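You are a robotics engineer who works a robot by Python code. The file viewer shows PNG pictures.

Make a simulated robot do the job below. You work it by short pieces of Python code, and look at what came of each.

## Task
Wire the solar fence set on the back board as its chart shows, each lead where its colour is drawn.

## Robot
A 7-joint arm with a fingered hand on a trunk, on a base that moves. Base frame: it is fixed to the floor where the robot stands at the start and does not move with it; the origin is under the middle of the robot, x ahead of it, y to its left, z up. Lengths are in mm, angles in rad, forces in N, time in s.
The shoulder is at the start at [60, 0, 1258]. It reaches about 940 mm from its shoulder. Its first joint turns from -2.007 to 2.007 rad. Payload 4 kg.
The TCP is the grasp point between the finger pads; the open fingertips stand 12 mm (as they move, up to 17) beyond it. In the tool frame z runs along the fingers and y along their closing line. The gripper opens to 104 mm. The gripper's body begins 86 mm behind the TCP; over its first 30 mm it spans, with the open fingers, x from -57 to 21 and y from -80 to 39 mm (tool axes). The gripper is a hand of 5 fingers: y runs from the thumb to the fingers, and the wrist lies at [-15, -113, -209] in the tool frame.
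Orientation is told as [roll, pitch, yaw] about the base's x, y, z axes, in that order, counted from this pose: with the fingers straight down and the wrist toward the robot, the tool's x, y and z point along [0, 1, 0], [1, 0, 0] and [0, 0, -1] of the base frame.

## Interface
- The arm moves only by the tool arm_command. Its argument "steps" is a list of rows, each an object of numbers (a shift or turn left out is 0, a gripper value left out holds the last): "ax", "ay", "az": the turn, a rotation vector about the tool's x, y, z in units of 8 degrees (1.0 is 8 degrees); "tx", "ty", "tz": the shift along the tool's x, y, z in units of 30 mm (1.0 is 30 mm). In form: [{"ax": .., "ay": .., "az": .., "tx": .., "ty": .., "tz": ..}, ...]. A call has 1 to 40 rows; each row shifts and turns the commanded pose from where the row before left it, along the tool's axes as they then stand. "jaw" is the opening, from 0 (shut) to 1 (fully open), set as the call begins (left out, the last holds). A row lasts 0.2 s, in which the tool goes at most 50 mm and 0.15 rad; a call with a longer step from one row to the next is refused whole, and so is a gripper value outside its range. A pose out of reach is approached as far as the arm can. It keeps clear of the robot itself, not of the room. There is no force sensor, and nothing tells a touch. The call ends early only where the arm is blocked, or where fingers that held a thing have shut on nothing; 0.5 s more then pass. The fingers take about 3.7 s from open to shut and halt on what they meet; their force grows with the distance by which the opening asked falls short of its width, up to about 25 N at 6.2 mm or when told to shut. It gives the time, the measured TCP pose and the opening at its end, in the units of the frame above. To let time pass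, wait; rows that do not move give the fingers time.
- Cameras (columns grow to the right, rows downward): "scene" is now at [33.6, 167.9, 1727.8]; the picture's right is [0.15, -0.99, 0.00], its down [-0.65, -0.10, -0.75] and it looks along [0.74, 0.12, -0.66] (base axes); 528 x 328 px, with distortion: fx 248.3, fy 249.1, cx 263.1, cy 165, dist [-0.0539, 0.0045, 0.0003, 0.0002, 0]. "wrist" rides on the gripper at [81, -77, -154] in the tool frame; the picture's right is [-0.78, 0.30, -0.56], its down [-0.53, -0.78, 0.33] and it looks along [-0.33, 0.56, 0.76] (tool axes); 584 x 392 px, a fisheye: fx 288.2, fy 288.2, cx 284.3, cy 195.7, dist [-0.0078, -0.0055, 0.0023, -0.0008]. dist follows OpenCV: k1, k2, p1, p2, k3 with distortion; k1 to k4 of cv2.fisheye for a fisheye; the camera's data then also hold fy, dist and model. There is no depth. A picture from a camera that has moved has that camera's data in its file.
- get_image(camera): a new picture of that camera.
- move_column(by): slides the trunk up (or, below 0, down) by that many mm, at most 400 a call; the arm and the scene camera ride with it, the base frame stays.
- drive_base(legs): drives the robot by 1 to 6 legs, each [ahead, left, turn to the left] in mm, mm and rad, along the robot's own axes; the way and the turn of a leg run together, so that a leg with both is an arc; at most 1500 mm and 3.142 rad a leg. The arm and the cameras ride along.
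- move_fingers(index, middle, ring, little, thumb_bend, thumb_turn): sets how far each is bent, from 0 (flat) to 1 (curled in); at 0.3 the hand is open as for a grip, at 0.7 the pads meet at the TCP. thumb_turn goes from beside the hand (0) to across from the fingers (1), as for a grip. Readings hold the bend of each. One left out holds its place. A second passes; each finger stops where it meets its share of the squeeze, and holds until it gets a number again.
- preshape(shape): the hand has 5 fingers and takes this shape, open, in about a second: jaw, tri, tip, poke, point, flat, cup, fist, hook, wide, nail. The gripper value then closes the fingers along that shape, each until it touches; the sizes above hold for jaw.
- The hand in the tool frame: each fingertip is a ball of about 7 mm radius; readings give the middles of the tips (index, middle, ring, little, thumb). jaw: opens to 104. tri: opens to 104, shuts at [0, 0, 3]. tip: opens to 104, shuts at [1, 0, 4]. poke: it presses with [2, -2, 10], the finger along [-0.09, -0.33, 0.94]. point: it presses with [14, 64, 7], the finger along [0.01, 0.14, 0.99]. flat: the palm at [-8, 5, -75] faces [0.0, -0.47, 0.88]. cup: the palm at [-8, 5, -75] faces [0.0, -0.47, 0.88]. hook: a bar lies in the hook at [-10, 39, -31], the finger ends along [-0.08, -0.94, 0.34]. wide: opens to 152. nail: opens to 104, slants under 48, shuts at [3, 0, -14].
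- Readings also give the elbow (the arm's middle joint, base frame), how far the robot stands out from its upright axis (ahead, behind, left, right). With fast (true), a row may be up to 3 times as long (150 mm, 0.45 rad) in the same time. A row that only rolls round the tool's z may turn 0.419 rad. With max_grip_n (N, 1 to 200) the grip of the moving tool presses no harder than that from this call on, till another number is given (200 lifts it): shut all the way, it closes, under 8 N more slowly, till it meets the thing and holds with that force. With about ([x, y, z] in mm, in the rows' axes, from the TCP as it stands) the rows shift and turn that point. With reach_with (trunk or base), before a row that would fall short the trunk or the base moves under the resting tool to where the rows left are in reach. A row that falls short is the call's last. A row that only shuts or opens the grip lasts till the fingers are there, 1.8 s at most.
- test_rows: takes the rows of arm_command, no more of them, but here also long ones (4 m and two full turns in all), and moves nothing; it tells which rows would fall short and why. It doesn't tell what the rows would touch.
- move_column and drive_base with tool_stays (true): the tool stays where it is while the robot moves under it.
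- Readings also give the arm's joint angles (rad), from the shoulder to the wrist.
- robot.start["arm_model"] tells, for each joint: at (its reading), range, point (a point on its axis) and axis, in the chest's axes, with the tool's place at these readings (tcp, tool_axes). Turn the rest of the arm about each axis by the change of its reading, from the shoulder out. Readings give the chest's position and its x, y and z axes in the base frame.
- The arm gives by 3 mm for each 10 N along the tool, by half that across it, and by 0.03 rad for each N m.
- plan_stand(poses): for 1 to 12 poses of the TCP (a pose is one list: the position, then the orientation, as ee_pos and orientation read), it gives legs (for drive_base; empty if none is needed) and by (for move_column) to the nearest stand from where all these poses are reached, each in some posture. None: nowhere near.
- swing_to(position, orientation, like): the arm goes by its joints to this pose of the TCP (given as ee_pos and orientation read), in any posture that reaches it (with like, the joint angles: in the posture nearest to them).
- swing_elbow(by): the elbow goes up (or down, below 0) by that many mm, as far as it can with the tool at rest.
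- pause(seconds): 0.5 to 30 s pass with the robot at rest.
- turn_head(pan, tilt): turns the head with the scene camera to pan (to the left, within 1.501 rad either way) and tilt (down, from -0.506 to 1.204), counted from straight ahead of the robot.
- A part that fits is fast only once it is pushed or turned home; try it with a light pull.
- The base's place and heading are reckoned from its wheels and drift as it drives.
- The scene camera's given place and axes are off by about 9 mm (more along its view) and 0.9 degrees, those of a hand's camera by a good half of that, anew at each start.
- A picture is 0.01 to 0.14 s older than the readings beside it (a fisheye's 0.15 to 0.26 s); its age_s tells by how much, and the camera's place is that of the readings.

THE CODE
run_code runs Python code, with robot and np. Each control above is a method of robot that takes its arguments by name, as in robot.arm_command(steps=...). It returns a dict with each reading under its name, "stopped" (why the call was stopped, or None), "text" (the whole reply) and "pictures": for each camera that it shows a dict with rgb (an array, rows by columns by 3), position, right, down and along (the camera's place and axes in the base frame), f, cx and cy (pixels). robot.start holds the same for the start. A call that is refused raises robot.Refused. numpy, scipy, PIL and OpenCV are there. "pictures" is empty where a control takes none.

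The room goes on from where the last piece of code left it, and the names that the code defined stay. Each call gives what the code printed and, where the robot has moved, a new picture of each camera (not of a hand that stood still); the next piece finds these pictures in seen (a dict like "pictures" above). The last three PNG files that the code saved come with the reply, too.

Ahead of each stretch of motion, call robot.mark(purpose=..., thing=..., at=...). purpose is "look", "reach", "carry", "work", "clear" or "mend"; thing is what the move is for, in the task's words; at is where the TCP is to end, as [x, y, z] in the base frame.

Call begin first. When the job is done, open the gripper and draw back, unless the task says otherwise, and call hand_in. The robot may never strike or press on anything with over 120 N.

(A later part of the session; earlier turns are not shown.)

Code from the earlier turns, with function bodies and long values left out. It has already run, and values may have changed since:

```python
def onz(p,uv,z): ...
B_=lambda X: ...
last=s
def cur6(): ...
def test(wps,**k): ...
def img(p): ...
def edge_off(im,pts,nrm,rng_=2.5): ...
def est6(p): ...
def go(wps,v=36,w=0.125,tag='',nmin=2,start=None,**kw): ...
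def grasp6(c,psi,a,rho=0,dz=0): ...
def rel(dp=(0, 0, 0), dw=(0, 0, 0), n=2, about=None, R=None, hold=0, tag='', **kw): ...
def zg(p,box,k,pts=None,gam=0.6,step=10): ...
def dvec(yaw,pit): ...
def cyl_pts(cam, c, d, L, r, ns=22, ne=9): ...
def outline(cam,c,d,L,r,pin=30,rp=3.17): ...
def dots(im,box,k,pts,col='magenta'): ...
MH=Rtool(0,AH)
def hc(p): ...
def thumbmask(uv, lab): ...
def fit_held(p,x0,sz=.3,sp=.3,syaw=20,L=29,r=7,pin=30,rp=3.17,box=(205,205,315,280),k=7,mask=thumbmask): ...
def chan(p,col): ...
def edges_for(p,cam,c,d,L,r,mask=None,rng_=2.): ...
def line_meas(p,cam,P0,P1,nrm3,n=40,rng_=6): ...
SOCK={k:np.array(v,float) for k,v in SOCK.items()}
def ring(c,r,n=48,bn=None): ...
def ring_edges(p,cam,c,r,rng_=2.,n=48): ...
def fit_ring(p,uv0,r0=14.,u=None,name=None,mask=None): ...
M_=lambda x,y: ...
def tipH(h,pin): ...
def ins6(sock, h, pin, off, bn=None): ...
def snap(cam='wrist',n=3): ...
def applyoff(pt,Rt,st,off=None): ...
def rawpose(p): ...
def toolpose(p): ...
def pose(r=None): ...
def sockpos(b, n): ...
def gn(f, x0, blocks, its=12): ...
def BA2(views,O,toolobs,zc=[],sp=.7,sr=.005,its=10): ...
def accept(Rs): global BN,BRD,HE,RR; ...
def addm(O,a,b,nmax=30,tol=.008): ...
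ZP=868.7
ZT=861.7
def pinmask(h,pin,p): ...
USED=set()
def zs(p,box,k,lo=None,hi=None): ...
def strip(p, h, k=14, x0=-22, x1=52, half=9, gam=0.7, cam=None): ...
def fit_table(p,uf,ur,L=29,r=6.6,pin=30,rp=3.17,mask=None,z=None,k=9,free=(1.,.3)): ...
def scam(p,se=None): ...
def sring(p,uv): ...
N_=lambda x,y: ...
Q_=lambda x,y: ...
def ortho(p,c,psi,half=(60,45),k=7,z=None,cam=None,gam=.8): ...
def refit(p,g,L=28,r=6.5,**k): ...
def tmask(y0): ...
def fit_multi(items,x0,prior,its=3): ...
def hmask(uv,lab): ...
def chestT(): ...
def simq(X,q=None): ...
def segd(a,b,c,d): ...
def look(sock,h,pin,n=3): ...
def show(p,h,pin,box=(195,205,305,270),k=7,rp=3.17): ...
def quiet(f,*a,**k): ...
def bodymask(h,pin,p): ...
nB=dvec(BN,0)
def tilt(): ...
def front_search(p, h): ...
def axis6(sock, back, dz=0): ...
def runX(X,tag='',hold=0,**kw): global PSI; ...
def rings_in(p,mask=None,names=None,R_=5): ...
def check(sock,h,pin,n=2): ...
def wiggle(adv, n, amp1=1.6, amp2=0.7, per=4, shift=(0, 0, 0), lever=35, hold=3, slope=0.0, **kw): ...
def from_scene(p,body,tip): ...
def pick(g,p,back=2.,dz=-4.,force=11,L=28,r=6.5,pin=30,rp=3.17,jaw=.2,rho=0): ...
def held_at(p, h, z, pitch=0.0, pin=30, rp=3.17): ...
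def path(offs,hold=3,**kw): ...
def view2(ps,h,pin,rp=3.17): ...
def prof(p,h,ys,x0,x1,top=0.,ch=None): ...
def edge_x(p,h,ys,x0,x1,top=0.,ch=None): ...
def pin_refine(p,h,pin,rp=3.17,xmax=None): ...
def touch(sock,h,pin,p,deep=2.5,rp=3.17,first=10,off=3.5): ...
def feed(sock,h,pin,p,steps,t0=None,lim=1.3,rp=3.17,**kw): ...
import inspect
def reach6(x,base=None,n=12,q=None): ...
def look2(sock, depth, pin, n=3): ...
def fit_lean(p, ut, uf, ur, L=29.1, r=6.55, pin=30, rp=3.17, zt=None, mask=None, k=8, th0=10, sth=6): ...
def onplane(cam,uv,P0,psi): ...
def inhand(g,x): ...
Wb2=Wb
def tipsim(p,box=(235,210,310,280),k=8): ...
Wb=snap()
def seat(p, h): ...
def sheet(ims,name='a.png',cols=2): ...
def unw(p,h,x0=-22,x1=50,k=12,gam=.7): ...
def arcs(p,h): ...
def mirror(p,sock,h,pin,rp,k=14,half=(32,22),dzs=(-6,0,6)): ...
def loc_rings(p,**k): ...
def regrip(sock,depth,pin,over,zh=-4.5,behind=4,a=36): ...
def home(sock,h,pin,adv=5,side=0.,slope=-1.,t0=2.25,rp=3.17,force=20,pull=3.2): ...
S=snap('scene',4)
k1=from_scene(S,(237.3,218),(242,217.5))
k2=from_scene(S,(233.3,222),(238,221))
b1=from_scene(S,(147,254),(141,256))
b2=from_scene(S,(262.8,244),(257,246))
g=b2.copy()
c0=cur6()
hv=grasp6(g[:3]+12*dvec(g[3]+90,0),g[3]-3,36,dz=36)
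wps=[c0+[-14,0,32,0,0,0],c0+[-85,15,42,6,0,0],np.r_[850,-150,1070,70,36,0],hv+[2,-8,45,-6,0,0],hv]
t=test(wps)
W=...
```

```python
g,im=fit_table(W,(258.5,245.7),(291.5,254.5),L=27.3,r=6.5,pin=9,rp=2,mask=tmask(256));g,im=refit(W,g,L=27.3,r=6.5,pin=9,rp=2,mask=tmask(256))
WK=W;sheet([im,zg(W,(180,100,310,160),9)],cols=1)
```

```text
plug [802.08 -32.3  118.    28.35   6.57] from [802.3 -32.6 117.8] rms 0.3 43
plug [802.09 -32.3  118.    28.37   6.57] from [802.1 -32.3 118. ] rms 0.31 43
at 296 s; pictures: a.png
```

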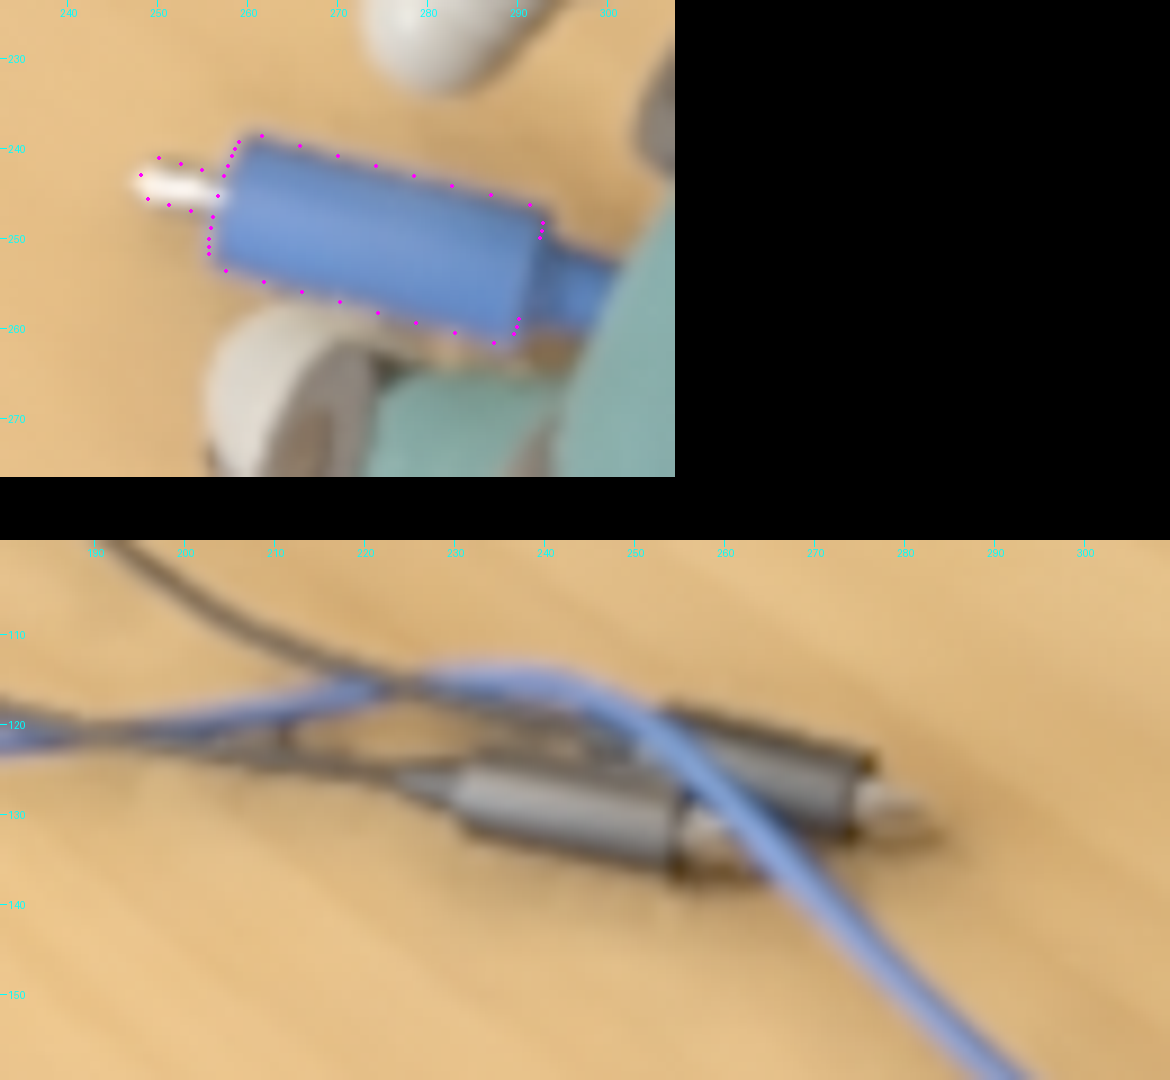

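```python
def pick2(g,p,a=36,back=2.5,zc=-4.3,force=9,pin=9.7,rp=2.,jaw=.19,rho=-2,close=True):
    global STP
    c=np.r_[(g[:3]-back*dvec(g[3],0))[:2],ZP+zc]
    wps=[grasp6(c,g[3],a,rho=rho,dz=17),grasp6(c,g[3],a,rho=rho)];STP=wps[-1]
    go(wps,v=8,start=est6(p),hold=2,jaw=jaw)
    Wa=snap('wrist',2);gA,i0=refit(Wa,g,L=29,r=6.55,pin=pin,rp=rp,mask=tmask(255));hA=inhand(gA,est6(Wa));print('in hand before closing',hA.round(1),Wa['read']['fingertips'][::4])
    if not close or abs(hA[1])>3.5 or abs(hA[3])>9: sheet([i0,tipsim(Wa)]);return Wa,None,hA
    return (Wa,)+shut(gA,force,pin,rp)
def shut(gA,force,pin,rp):
    quiet(rel,[0,0,0],n=1,hold=2,jaw=0.0,max_grip_n=force)
    Wb=snap();x=est6(Wb);print(x,tilt())
    h0=np.r_[inhand(gA,x),29,6.55];h0[2]=-2.7;h0[1]=np.mean(np.array(Wb['read']['fingertips'])[::4]@MH.T,0)[1];h0[:3]+=front_search(Wb,h0)*dvec(h0[3],h0[4])
    h,im=fit_held(Wb,h0,L=29,r=6.55,pin=pin,rp=rp,mask=hmask);seat(Wb,h);sheet([im,tipsim(Wb,(205,205,315,280),7)]);return Wb,h
Wa,Wb,h=pick2(g,W,a=36,zc=-5)
```

```text
t 298.2 pose [806.  -35.3 871.2 117.9  36.3  -1.9] gap 21.4 q [-0.358, 1.304, -0.269, 1.538, -1.122, -0.948, 1.358] elbow [ 634. -153. 1349.] chest [ 260. -266. 1257.]
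   err [ 1.35  1.42  4.79 -0.14  0.33  0.05] tilt 0.97
plug [802.89 -31.27 118.91  28.26   6.66] from [802.1 -32.3 118. ] rms 0.35 47
in hand before closing [ 5.2  0.9 -3.1  1.  -0.3] [[-0.6, 15.8, 4.0], [2.7, -18.4, 2.7]]
[804.675 -35.966 869.769 117.858  36.285  -1.931] 1.085550270442417
held [ 5.37  1.65 -2.7   1.28 -0.23 28.84  6.63] rms 0.37 34 tip [29.56  2.19 -2.8 ]
seat -1.6 sep 25.0 along -1.7 skew 4.3
299.4 [0.69, 0.99, 1.0, 1.0, 0.64, 1.0] 16.0 [[3.1, -10.5, -2.0], [4.4, 14.3, 0.6]]
at 299 s; pictures: scene, wrist, a.png
```

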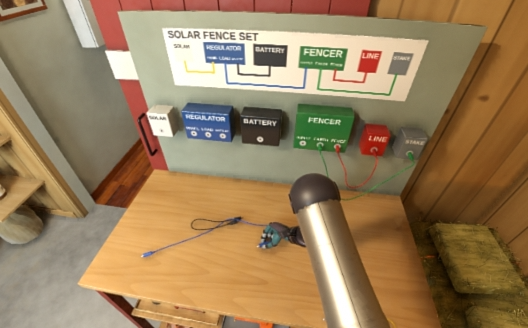

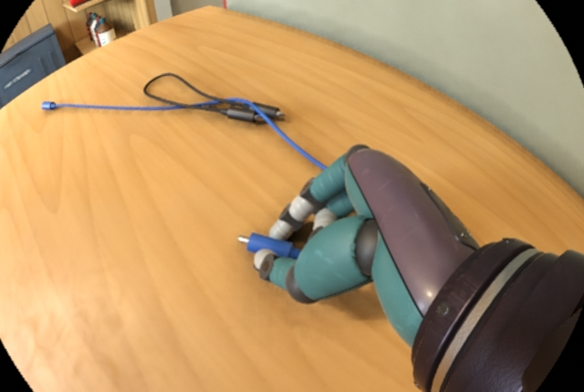

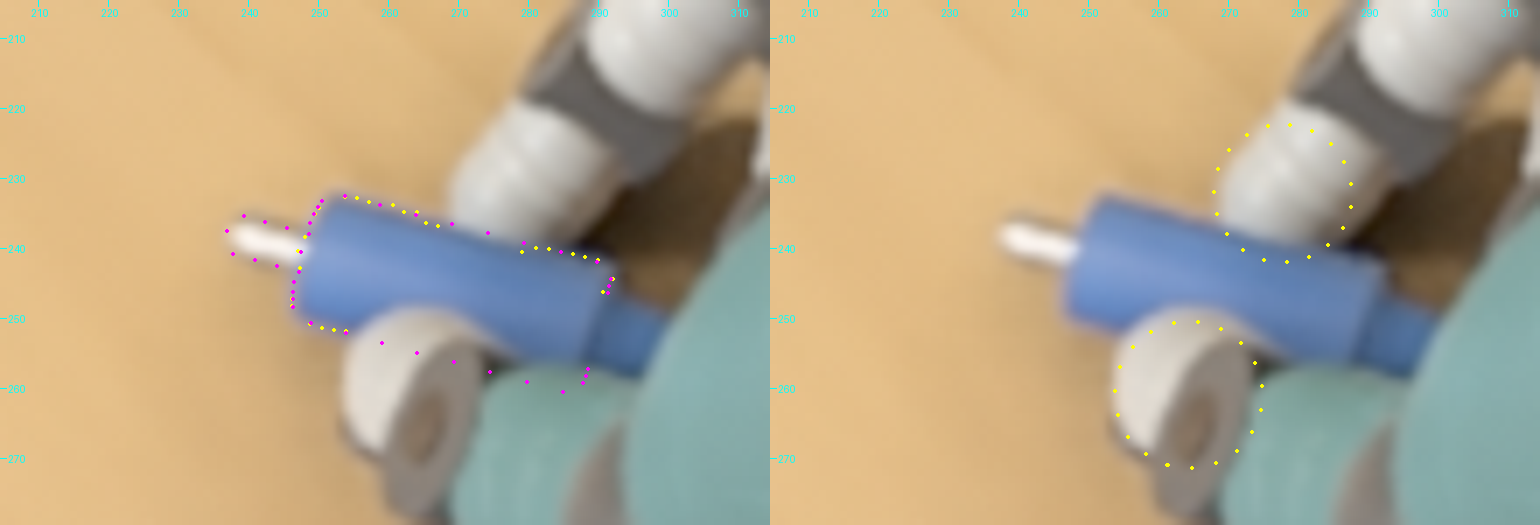

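```python
hT=h.copy();PIN,RP=10.,2.05
robot.mark(purpose='carry',thing='blue lead, first plug, to SUPPLY',at=B_(ins6(SOCK['supply'],h,PIN,-PIN)[:3]).round().tolist())
wps=[STP+[0,0,24,0,0,1],np.r_[860,-45,985,102,36,0],np.r_[968,-65,1075,72,36,0]]
t=test(wps,v=26,start=STP)
if 'would fall short' not in t['text']:
    go(wps,v=26,start=STP,hold=2,max_grip_n=7)
    Wc=snap('wrist',2);S=snap('scene',2);h,im=fit_held(Wc,h,L=29,r=6.55,pin=9.7,rp=2,mask=hmask);seat(Wc,h);sheet([im,zs(S,(170,190,290,260),8)])
```

```text
13 rows: every row is in reach
fingertips at the last pose, as now bent (base frame): [[844.0, 499.0, 1072.0], [843.0, 454.0, 1115.0], [845.0, 436.0, 1111.0], [849.0, 424.0, 1108.0], [821.0, 494.0, 1075.0]]
STOPPED stopped in row 14: the held thing left the tool; the commanded pose is now the measured one
t 302.7 pose [ 967.   -62.3 1075.2   72.2   36.1   -0.1] gap 0.0 q [-0.45, 0.885, -0.311, 1.508, -1.086, -0.267, 2.066] elbow [ 568. -150. 1479.] chest [ 261. -263. 1259.]
   err [-0.95  2.66  0.2   0.2   0.1  -0.06] tilt 1.92
held [ 5.07  2.6  -2.71 15.95 -0.23 29.    6.55] rms 0.59 5 tip [28.34  9.25 -2.8 ]
seat -3.8 sep 14.0 along -2.9 skew 2.0
at 303 s; pictures: scene, wrist, a.png
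```

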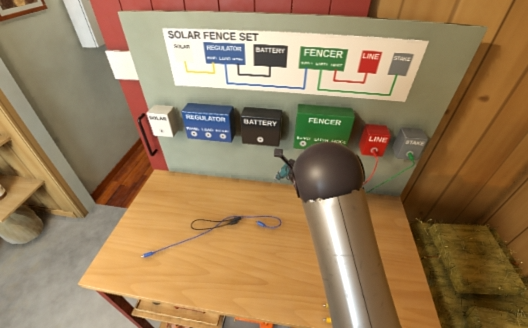

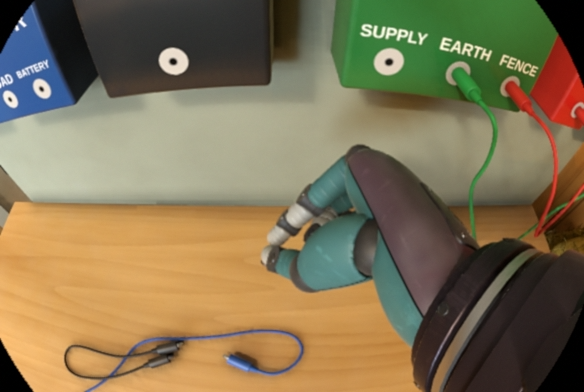

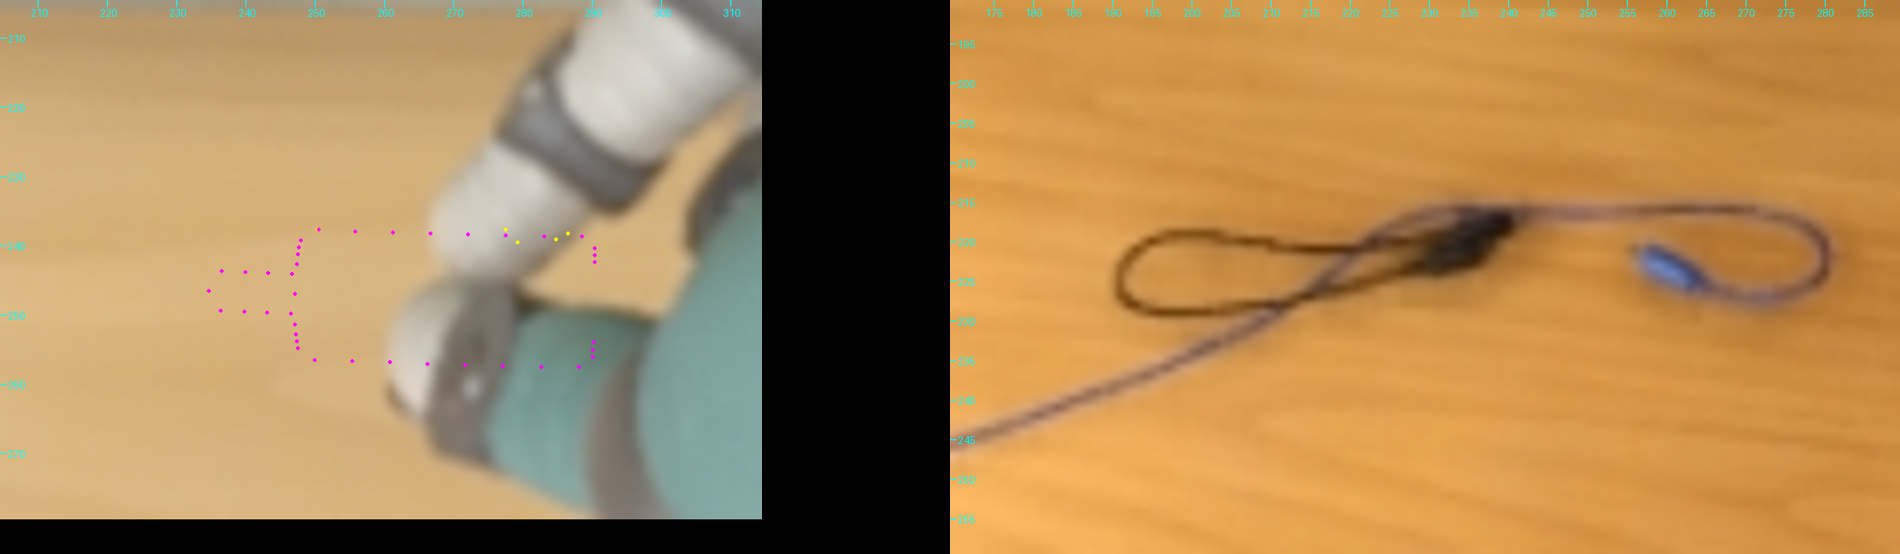

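```python
Wc=snap('wrist',3);WV=Wc
g,im=fit_table(Wc,(229,358),(249,366),L=28.6,r=6.55,pin=9.7,rp=2);print(from_scene(S,(260.5,223.5),(256,220.5)))
robot.mark(purpose='mend',thing='blue lead, first plug (slipped out, on the table)',at=B_(g[:3]).round().tolist())
hv=grasp6(g[:3]+10*dvec(g[3]+90,0)-2*dvec(g[3],0),g[3],28,dz=30)
wps=[hv+[8,-6,60,4,0,0],hv]
t=test(wps,v=30)
if 'would fall short' not in t['text']:
    go(wps,v=30,hold=3,jaw=.2,max_grip_n=20)
    W=snap();g,im2=refit(W,g,L=28.6,r=6.55,pin=9.7,rp=2,mask=tmask(256));sheet([im,im2])
```

```text
plug [896.41 -10.05  67.7   29.1    7.2 ] from [896.9 -10.5  70. ] rms 0.33 55
[892.834 -12.181 868.7    60.064   0.   ]
9 rows: every row is in reach
fingertips at the last pose, as now bent (base frame): [[744.0, 498.0, 898.0], [740.0, 462.0, 939.0], [740.0, 443.0, 939.0], [742.0, 430.0, 939.0], [731.0, 492.0, 899.0]]
t 305.2 pose [886.9 -10.5 902.4  67.7  27.9  -0.2] gap 21.6 q [-0.951, 1.323, -0.677, 1.562, -0.356, -0.339, 1.899] elbow [ 523.    8. 1344.] chest [ 260. -264. 1258.]
   err [ 1.   -0.24  0.82  0.03 -0.1  -0.23] tilt 1.65
plug [895.69 -10.09  67.48  29.53   6.9 ] from [896.4 -10.1  67.7] rms 0.38 39
at 305 s; pictures: scene, wrist, a.png
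```

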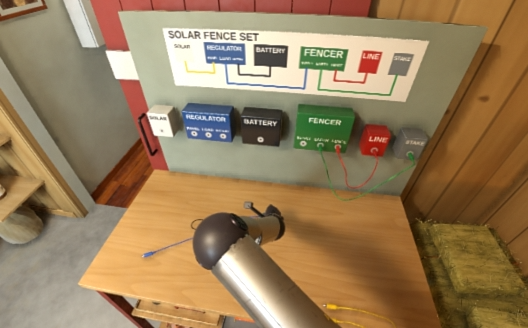

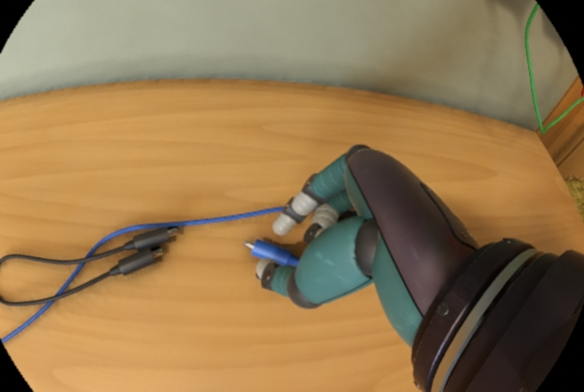

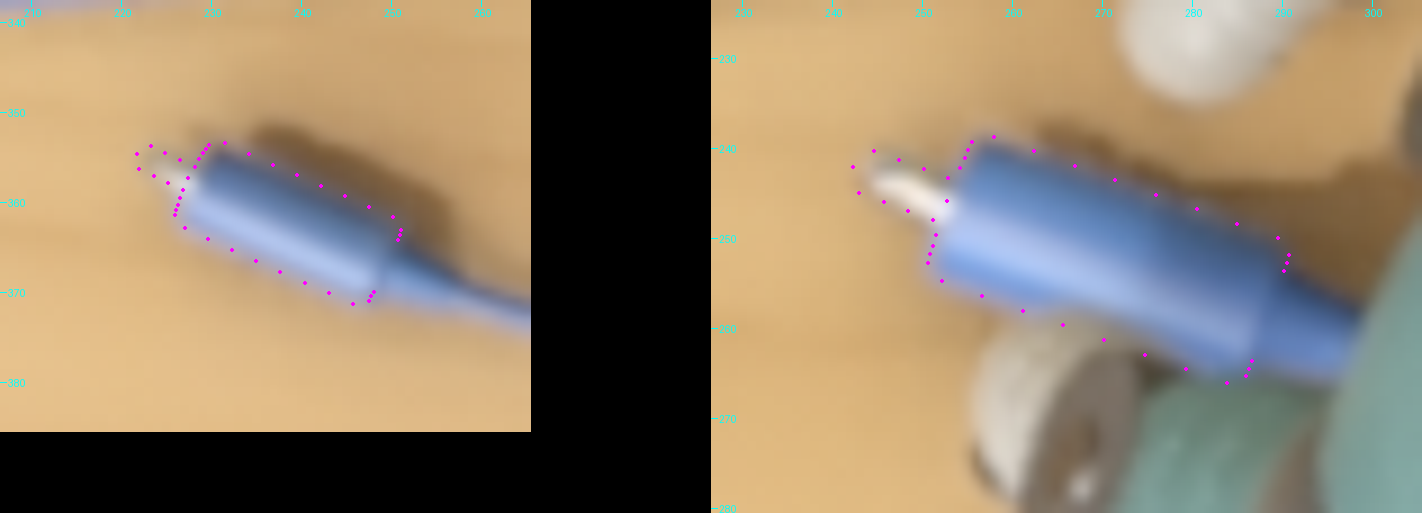

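```python
WK2=W
Wa,Wb,h=pick2(g,W,a=28,zc=-1.8,force=4,jaw=.17)
```

```text
t 306.9 pose [893.  -14.9 872.5  67.4  28.1  -1.8] gap 19.2 q [-0.967, 1.436, -0.712, 1.504, -0.25, -0.363, 1.883] elbow [ 519.   15. 1306.] chest [ 260. -264. 1258.]
   err [-1.06 -0.45  2.56 -0.09  0.13  0.22] tilt 0.78
plug [894.96  -9.92  69.36  29.54   6.71] from [895.7 -10.1  67.5] rms 0.3 47
in hand before closing [ 5.6  0.7 -3.6  2.   7.9] [[-0.1, 16.5, 3.5], [1.3, -15.9, 2.7]]
[892.553 -14.159 872.99   67.391  28.277  -1.633] 0.7019166641337572
held [ 5.33  1.33 -2.67  1.09  7.78 29.22  6.69] rms 0.39 33 tip [29.3   1.79  0.61]
seat -2.3 sep 21.5 along -1.4 skew 0.8
308.4 [0.66, 0.97, 0.99, 1.0, 0.68, 1.0] 7.0 [[3.9, -10.0, -2.5], [3.8, 11.5, -2.5]]
at 308 s; pictures: scene, wrist, a.png
```

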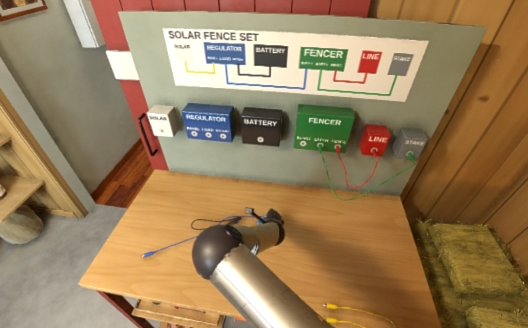

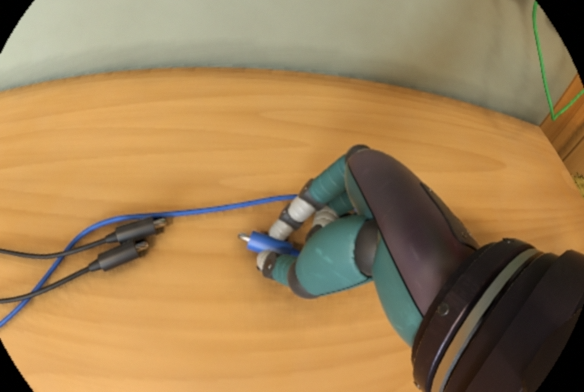

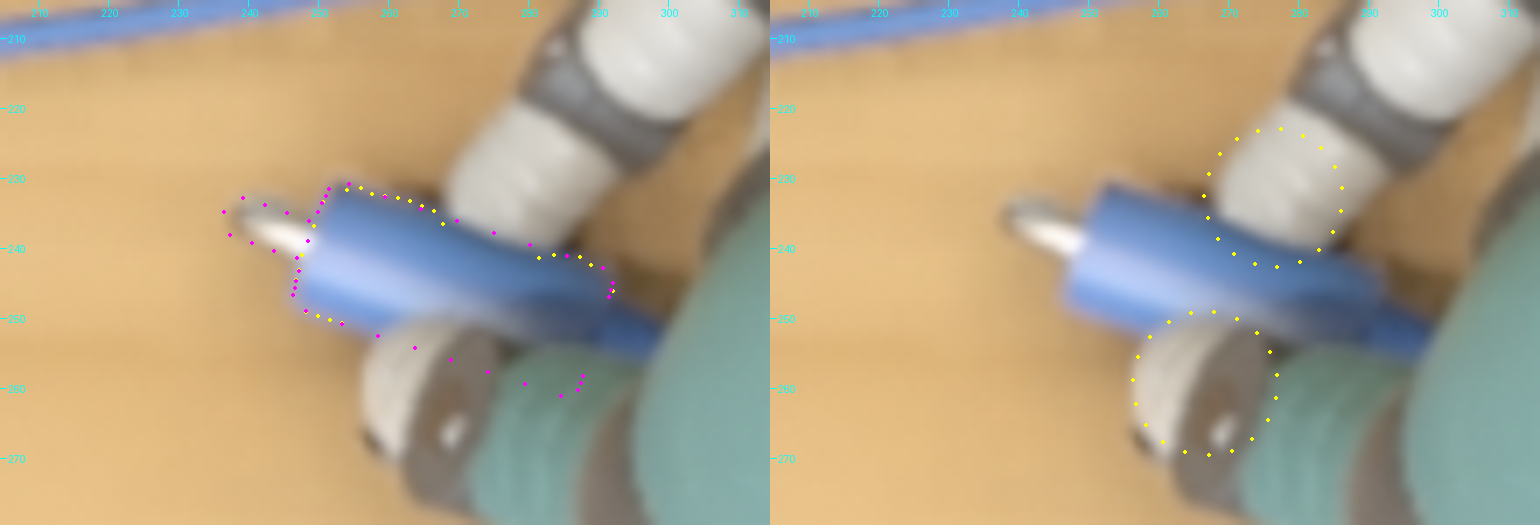

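```python
hT=h.copy()
robot.mark(purpose='carry',thing='blue lead, first plug, to SUPPLY',at=B_(ins6(SOCK['supply'],h,PIN,-PIN)[:3]).round().tolist())
go([STP+[0,0,22,0,0,2]],v=8,start=STP,hold=3);STP=STP+[0,0,22,0,0,2]
Wc=snap('wrist',3);h,im=fit_held(Wc,h,L=29,r=6.55,pin=9.7,rp=2,mask=hmask);seat(Wc,h);sheet([tipsim(Wb,k=11),tipsim(Wc,k=11)])
```

```text
t 310.1 pose [892.9 -14.7 890.2  67.3  28.3   0.1] gap 6.7 q [-0.92, 1.347, -0.658, 1.529, -0.335, -0.34, 1.878] elbow [ 530.    2. 1340.] chest [ 261. -264. 1258.]
   err [-1.17 -0.25 -1.74 -0.21  0.3   0.11] tilt 1.65
held [ 5.12  1.36 -2.71  3.55  7.78 28.58  6.32] rms 0.64 40 tip [29.05  2.85  0.56]
seat -2.0 sep 24.5 along -2.4 skew 4.1
308.4 [0.66, 0.97, 0.99, 1.0, 0.68, 1.0] 7.0 [[3.9, -10.0, -2.5], [3.8, 11.5, -2.5]]
310.1 [0.64, 0.97, 0.99, 1.0, 0.67, 1.0] 6.7 [[2.9, -11.8, -4.6], [2.7, 12.5, -1.7]]
at 310 s; pictures: scene, wrist, a.png
```

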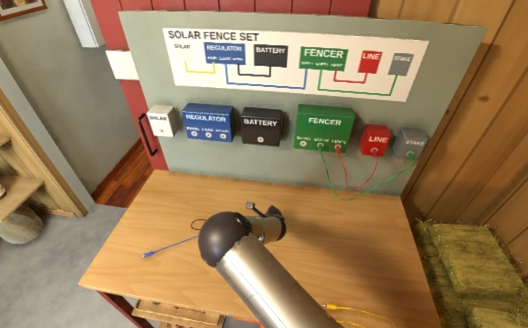

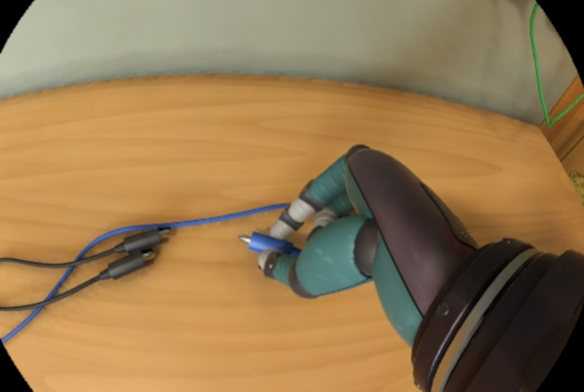

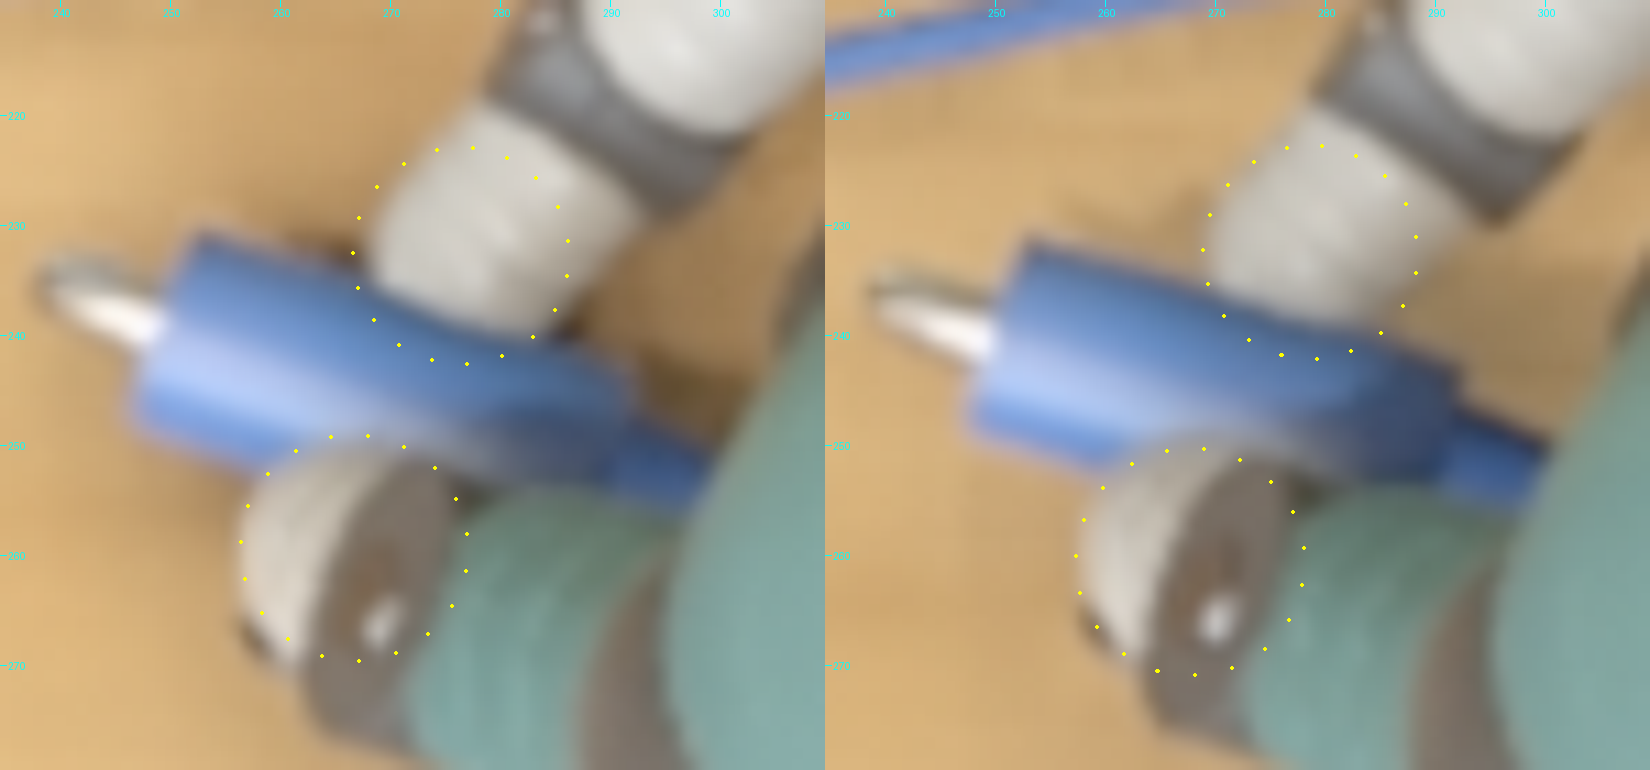

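```python
wps=[np.r_[975,-90,915,45,28,0],np.r_[992,-200,905,32,28,0],np.r_[972,-290,903,30,28,0]]
t=test(wps,v=24,start=STP)
if 'would fall short' not in t['text']:
    go(wps,v=24,start=STP,hold=2)
    Wd=snap('wrist',2);S=snap('scene',2);h,im=fit_held(Wd,h,L=29,r=6.55,pin=9.7,rp=2,mask=hmask);seat(Wd,h);sheet([tipsim(Wd,k=10),zs(S,(150,190,340,270),6)])
```

```text
15 rows: every row is in reach
fingertips at the last pose, as now bent (base frame): [[975.0, 303.0, 897.0], [946.0, 278.0, 943.0], [936.0, 263.0, 944.0], [929.0, 252.0, 943.0], [954.0, 314.0, 899.0]]
t 313.7 pose [ 971.9 -290.4  900.    30.    27.9    0.3] gap 6.0 q [-0.515, 1.356, -0.682, 1.433, -0.286, -0.093, 2.018] elbow [ 619. -105. 1333.] chest [ 262. -264. 1258.]
   err [-0.07 -0.37 -3.    0.03 -0.1   0.29] tilt 2.0
held [ 5.04  2.15 -2.71  0.22  7.76 29.44  6.23] rms 0.4 38 tip [29.02  2.24  0.56]
seat -4.7 sep 24.8 along -1.7 skew -1.9
313.7 [0.65, 0.97, 0.99, 0.99, 0.68, 1.0] 6.0 [[3.9, -12.2, -3.5], [2.7, 12.5, -1.7]]
at 314 s; pictures: scene, wrist, a.png
```

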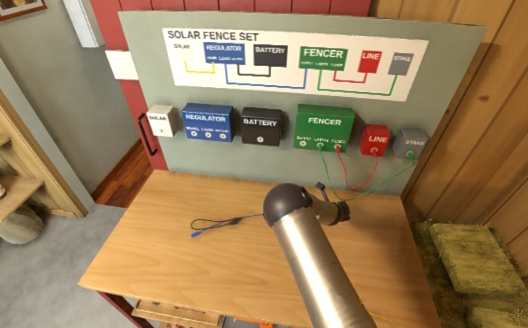

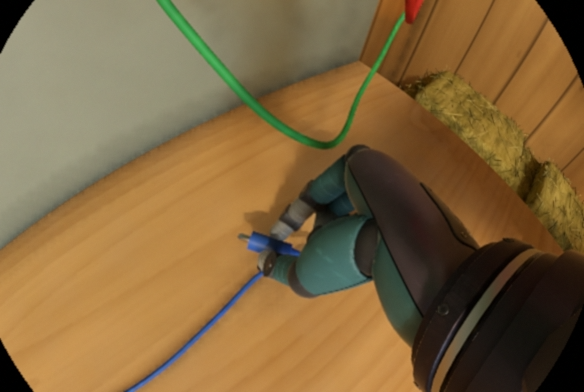

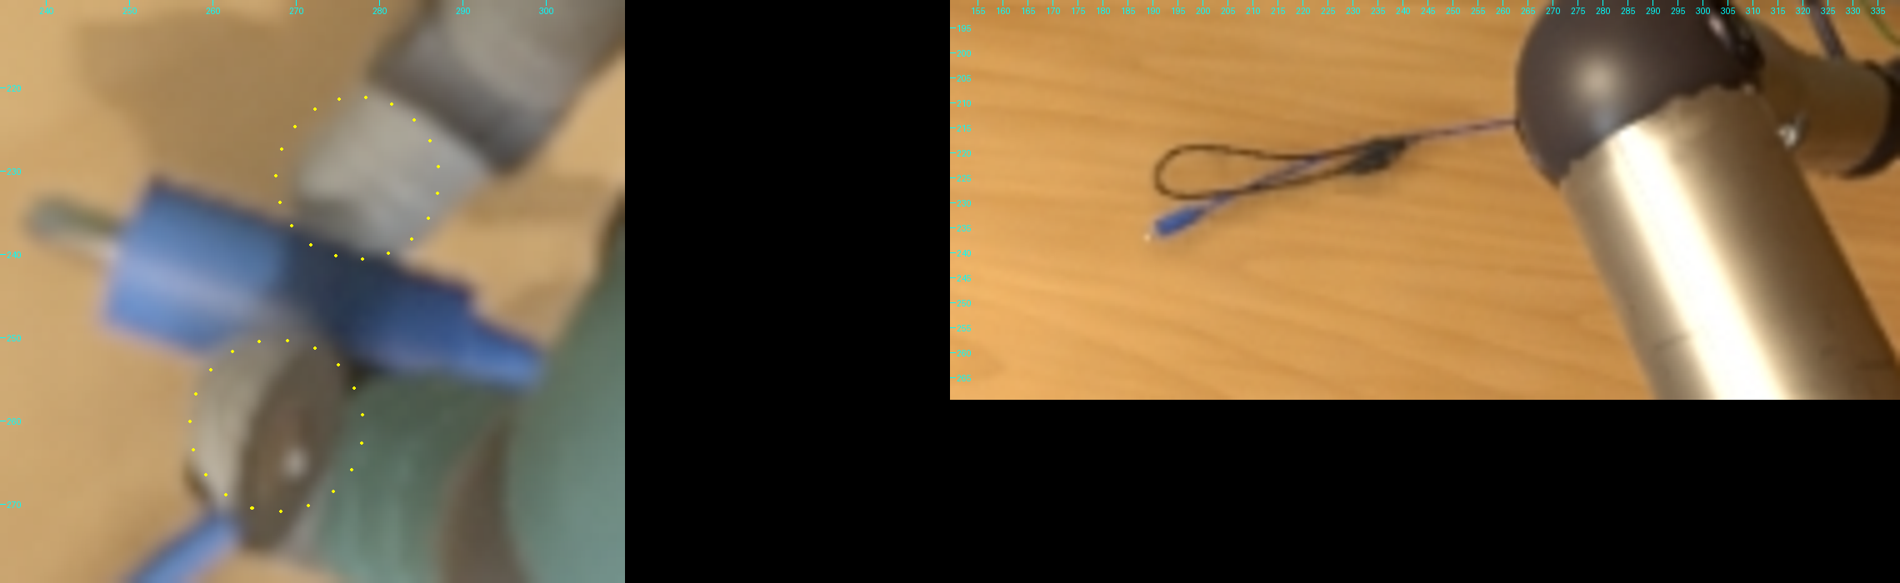

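```python
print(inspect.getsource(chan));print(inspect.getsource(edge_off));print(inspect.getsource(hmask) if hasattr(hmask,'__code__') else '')
LB,RB=29.7,6.65
hB,_=held_at(Wc,h,-9.,6.,PIN,RP)
e=ins6(SOCK['supply'],hB,PIN,28);print(e)
wps=[np.r_[962,-215,990,20,29,0],np.r_[975,-152,1125,e[3]+4,e[4],0],np.r_[998,e[1],1162,e[3],e[4],0],e]
t=test(wps,v=26)
if 'would fall short' not in t['text']:
    go(wps,v=26,hold=3)
    p=look('supply',hB,PIN,n=6);h1,im=fit_held(p,hB,L=LB,r=RB,pin=PIN,rp=RP,mask=hmask,sz=.05,sp=.05);seat(p,h1)
    sheet([im,mirror(p,'supply',h1,PIN,RP)])
```

```text
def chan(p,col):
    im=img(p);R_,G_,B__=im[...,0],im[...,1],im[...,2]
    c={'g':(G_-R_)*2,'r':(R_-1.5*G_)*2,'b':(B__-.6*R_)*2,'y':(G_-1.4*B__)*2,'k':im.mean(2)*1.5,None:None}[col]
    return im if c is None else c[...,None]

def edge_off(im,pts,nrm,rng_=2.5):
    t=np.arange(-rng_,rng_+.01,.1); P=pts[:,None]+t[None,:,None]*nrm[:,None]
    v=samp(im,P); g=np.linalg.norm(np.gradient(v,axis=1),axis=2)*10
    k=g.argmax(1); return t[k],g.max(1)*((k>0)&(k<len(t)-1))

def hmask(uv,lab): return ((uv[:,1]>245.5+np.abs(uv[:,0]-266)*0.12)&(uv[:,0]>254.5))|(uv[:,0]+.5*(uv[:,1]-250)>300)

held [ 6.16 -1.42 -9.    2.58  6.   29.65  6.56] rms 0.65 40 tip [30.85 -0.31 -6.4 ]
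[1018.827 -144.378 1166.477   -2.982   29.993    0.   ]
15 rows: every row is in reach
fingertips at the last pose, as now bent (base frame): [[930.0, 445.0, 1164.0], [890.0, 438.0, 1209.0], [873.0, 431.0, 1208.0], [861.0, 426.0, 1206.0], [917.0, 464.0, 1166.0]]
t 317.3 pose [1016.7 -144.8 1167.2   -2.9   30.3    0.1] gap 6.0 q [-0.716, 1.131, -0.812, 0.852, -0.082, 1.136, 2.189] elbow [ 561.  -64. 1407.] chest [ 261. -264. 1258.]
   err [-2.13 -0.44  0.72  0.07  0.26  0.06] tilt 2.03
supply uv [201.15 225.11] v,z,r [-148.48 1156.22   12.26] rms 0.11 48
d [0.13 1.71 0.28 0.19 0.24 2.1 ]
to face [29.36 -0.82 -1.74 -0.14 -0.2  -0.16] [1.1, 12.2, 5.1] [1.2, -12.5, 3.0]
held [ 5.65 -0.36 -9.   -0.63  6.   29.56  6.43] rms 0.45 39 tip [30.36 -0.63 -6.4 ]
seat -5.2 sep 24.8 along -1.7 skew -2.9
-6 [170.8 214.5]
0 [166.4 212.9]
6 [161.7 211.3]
at 317 s; pictures: scene, wrist, a.png
```

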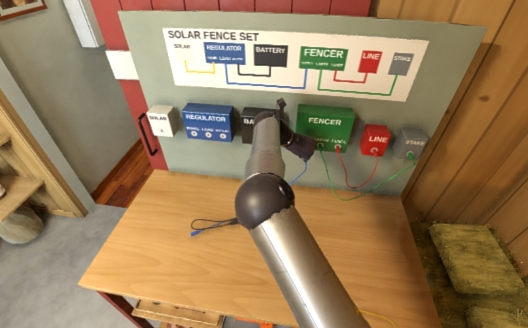

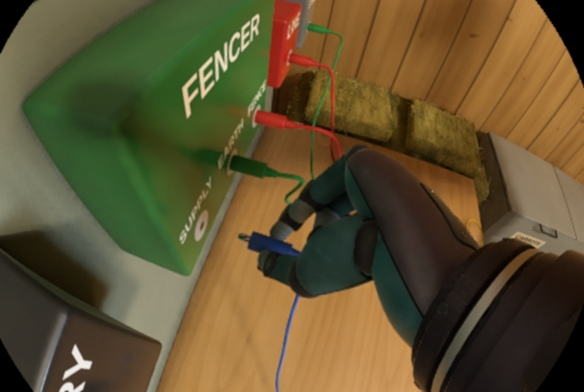

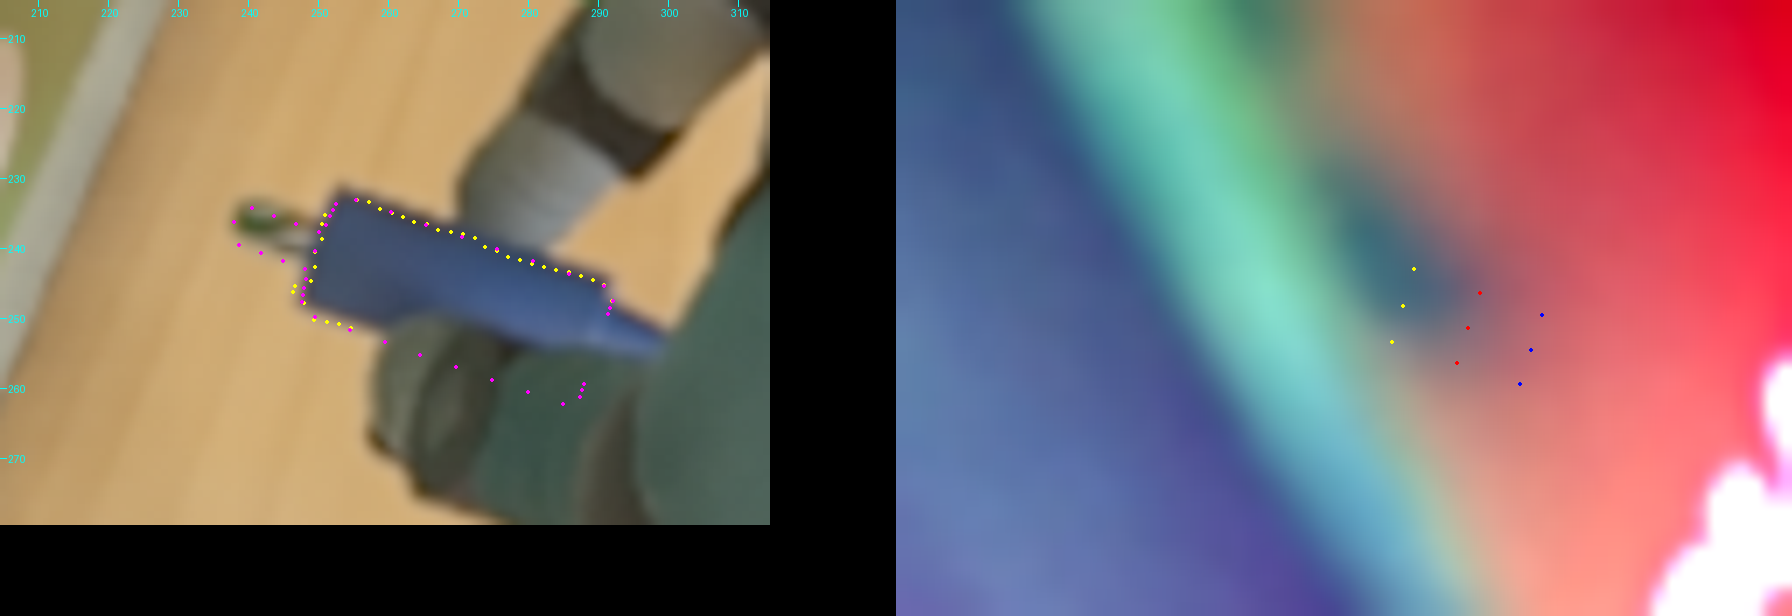

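```python
COL='k'
h1,im=held_at(p,h1,-9.,9.,PIN,RP);seat(p,h1)
bx=(228,222,268,252)
sheet([dots(zs(p,bx,20),bx,20,outline(hc(p),h1[:3],dvec(h1[3],h1[4]),h1[5],h1[6],PIN,RP)),mirror(p,'supply',h1,PIN,RP,k=20,half=(22,15),dzs=(-4,0,4))])
```

```text
held [ 6.55 -1.36 -9.    1.11  9.   29.37  6.66] rms 0.15 39 tip [31.09 -0.88 -5.11]
seat -3.3 sep 24.8 along -2.2 skew -0.9
-4 [170.  213.2]
0 [167.  212.1]
4 [163.9 211.1]
at 317 s; pictures: a.png
```

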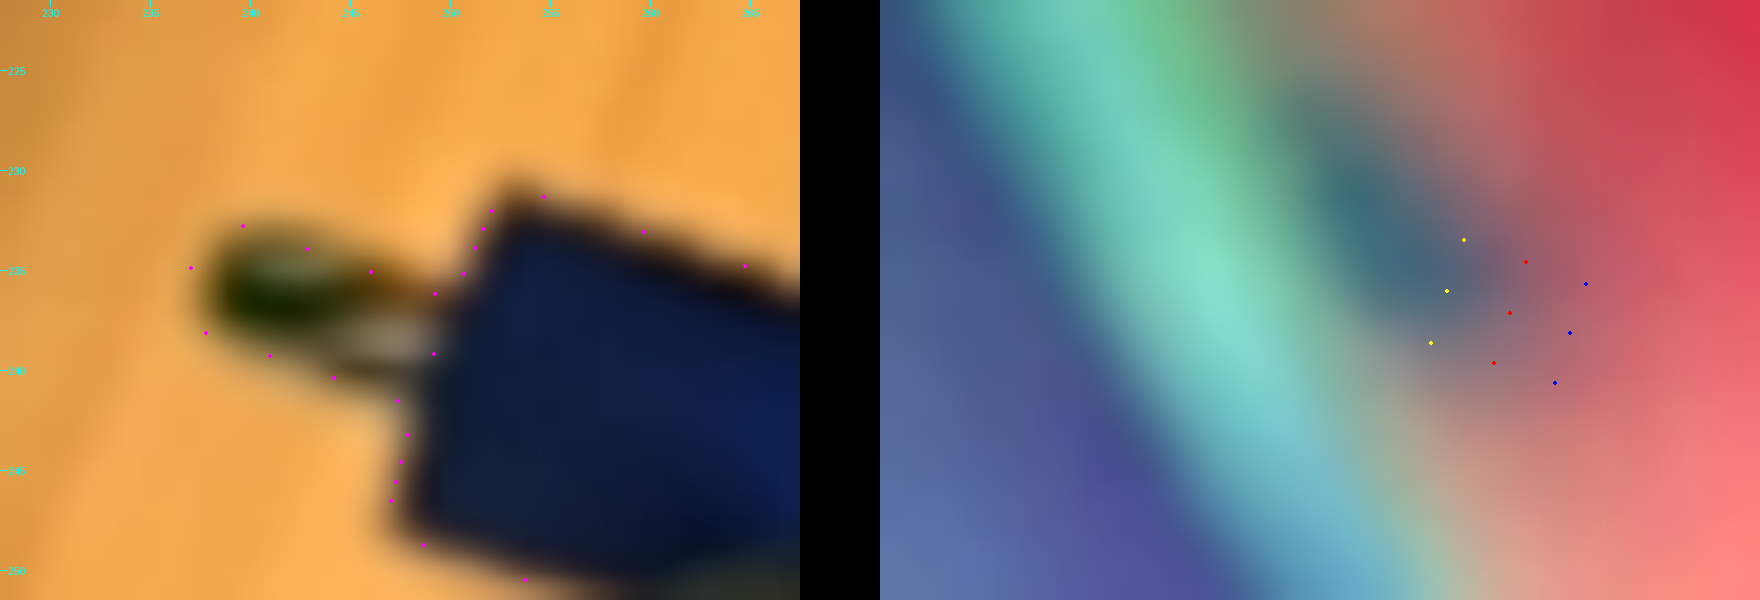

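```python
PIN,RP=9.7,2.15;hB=h1.copy();LB=hB[5]
robot.mark(purpose='work',thing='blue lead, first plug, into SUPPLY',at=B_(ins6(SOCK['supply'],hB,PIN,-PIN)[:3]).round().tolist())
a,b,hB=touch('supply',hB,PIN,p,deep=2.8,rp=RP);seat(b,b['h'])
```

```text
t 319.0 to face [ 1.29 -0.79 -0.08  0.11  0.19  0.27] slip 7.11 dy,dyaw [ 0.17 -0.68] depth 5.81 tilt 2.2 6.0 [1.1, 12.2, 5.1] [1.2, -12.5, 3.0]
      in-picture offset 0.91
tip [30.629 -0.887 -5.186] -> [37.241 -1.007 -5.186]
t 321.1 to face [-2.87 -0.68  0.1  -0.2  -0.12 -0.11] slip 2.31 dy,dyaw [-0.57 -0.09] depth 5.18 tilt 2.2 6.0 [1.1, 12.2, 5.1] [1.2, -12.5, 3.0]
      in-picture offset 0.15
seat -3.6 sep 24.8 along -11.9 skew -1.7
at 321 s; pictures: scene, wrist, a.png
```

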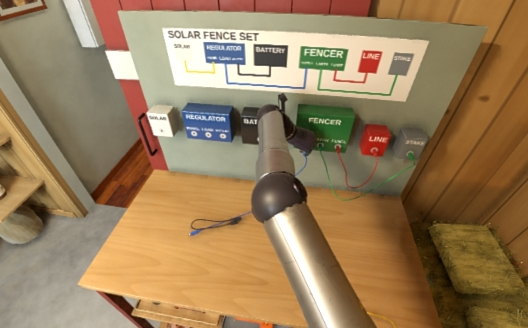

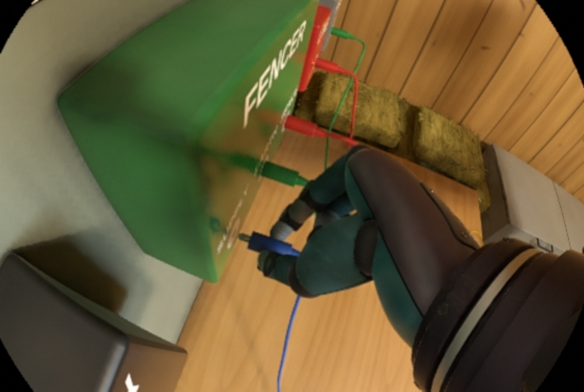

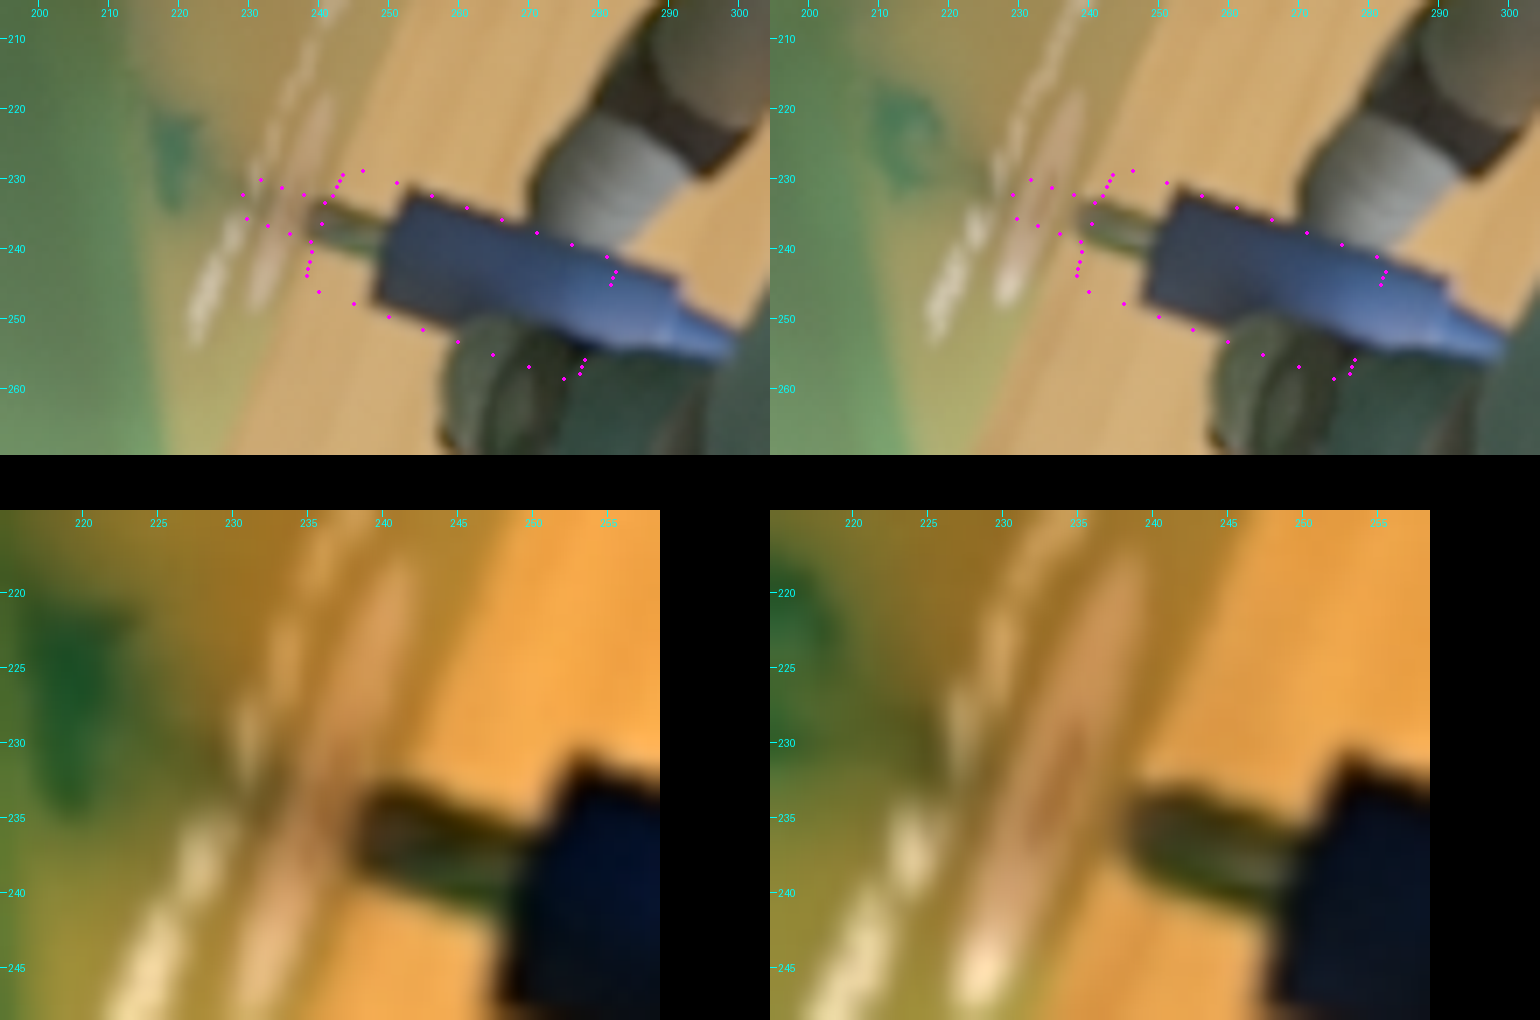

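```python
def chan(p,col):
    im=img(p);R_,G_,B__=im[...,0],im[...,1],im[...,2];Y=.3*R_+.59*G_+.11*B__
    c={'g':(G_-R_)*2,'r':(R_-1.5*G_)*2,'b':(B__-.6*R_)*2,'y':(G_-1.4*B__)*2,'k':-Y*1.5,None:None}[col]
    return im if c is None else c[...,None]
hB=h1.copy();a=check('supply',hB,PIN,3)
if abs(a['slip'])<1:
    quiet(go,[ins6(SOCK['supply'],hB,PIN,1.5),ins6(SOCK['supply'],hB,PIN,-2.8)],v=2.5,start=est6(a),hold=2)
    b=check('supply',hB,PIN,3);view2([a,b],hB,PIN,RP);seat(b,b['h'])
```

```text
t 321.1 to face [ 3.67 -0.54 -0.86 -0.85 -0.13 -0.11] slip -0.01 dy,dyaw [-0.02 -0.16] depth -3.67 tilt 2.2 6.0 [1.1, 12.2, 5.1] [1.2, -12.5, 3.0]
      in-picture offset 0.11
t 323.1 to face [ 0.46  2.69  0.02 -0.05 -0.19 -0.01] slip -0.76 dy,dyaw [-0.09 -1.13] depth -1.22 tilt 1.92 4.7 [0.6, 12.1, 5.4] [0.9, -12.0, 3.9]
      in-picture offset -2.78
seat -3.1 sep 24.1 along -1.5 skew -1.0
at 323 s; pictures: scene, wrist, a.png
```

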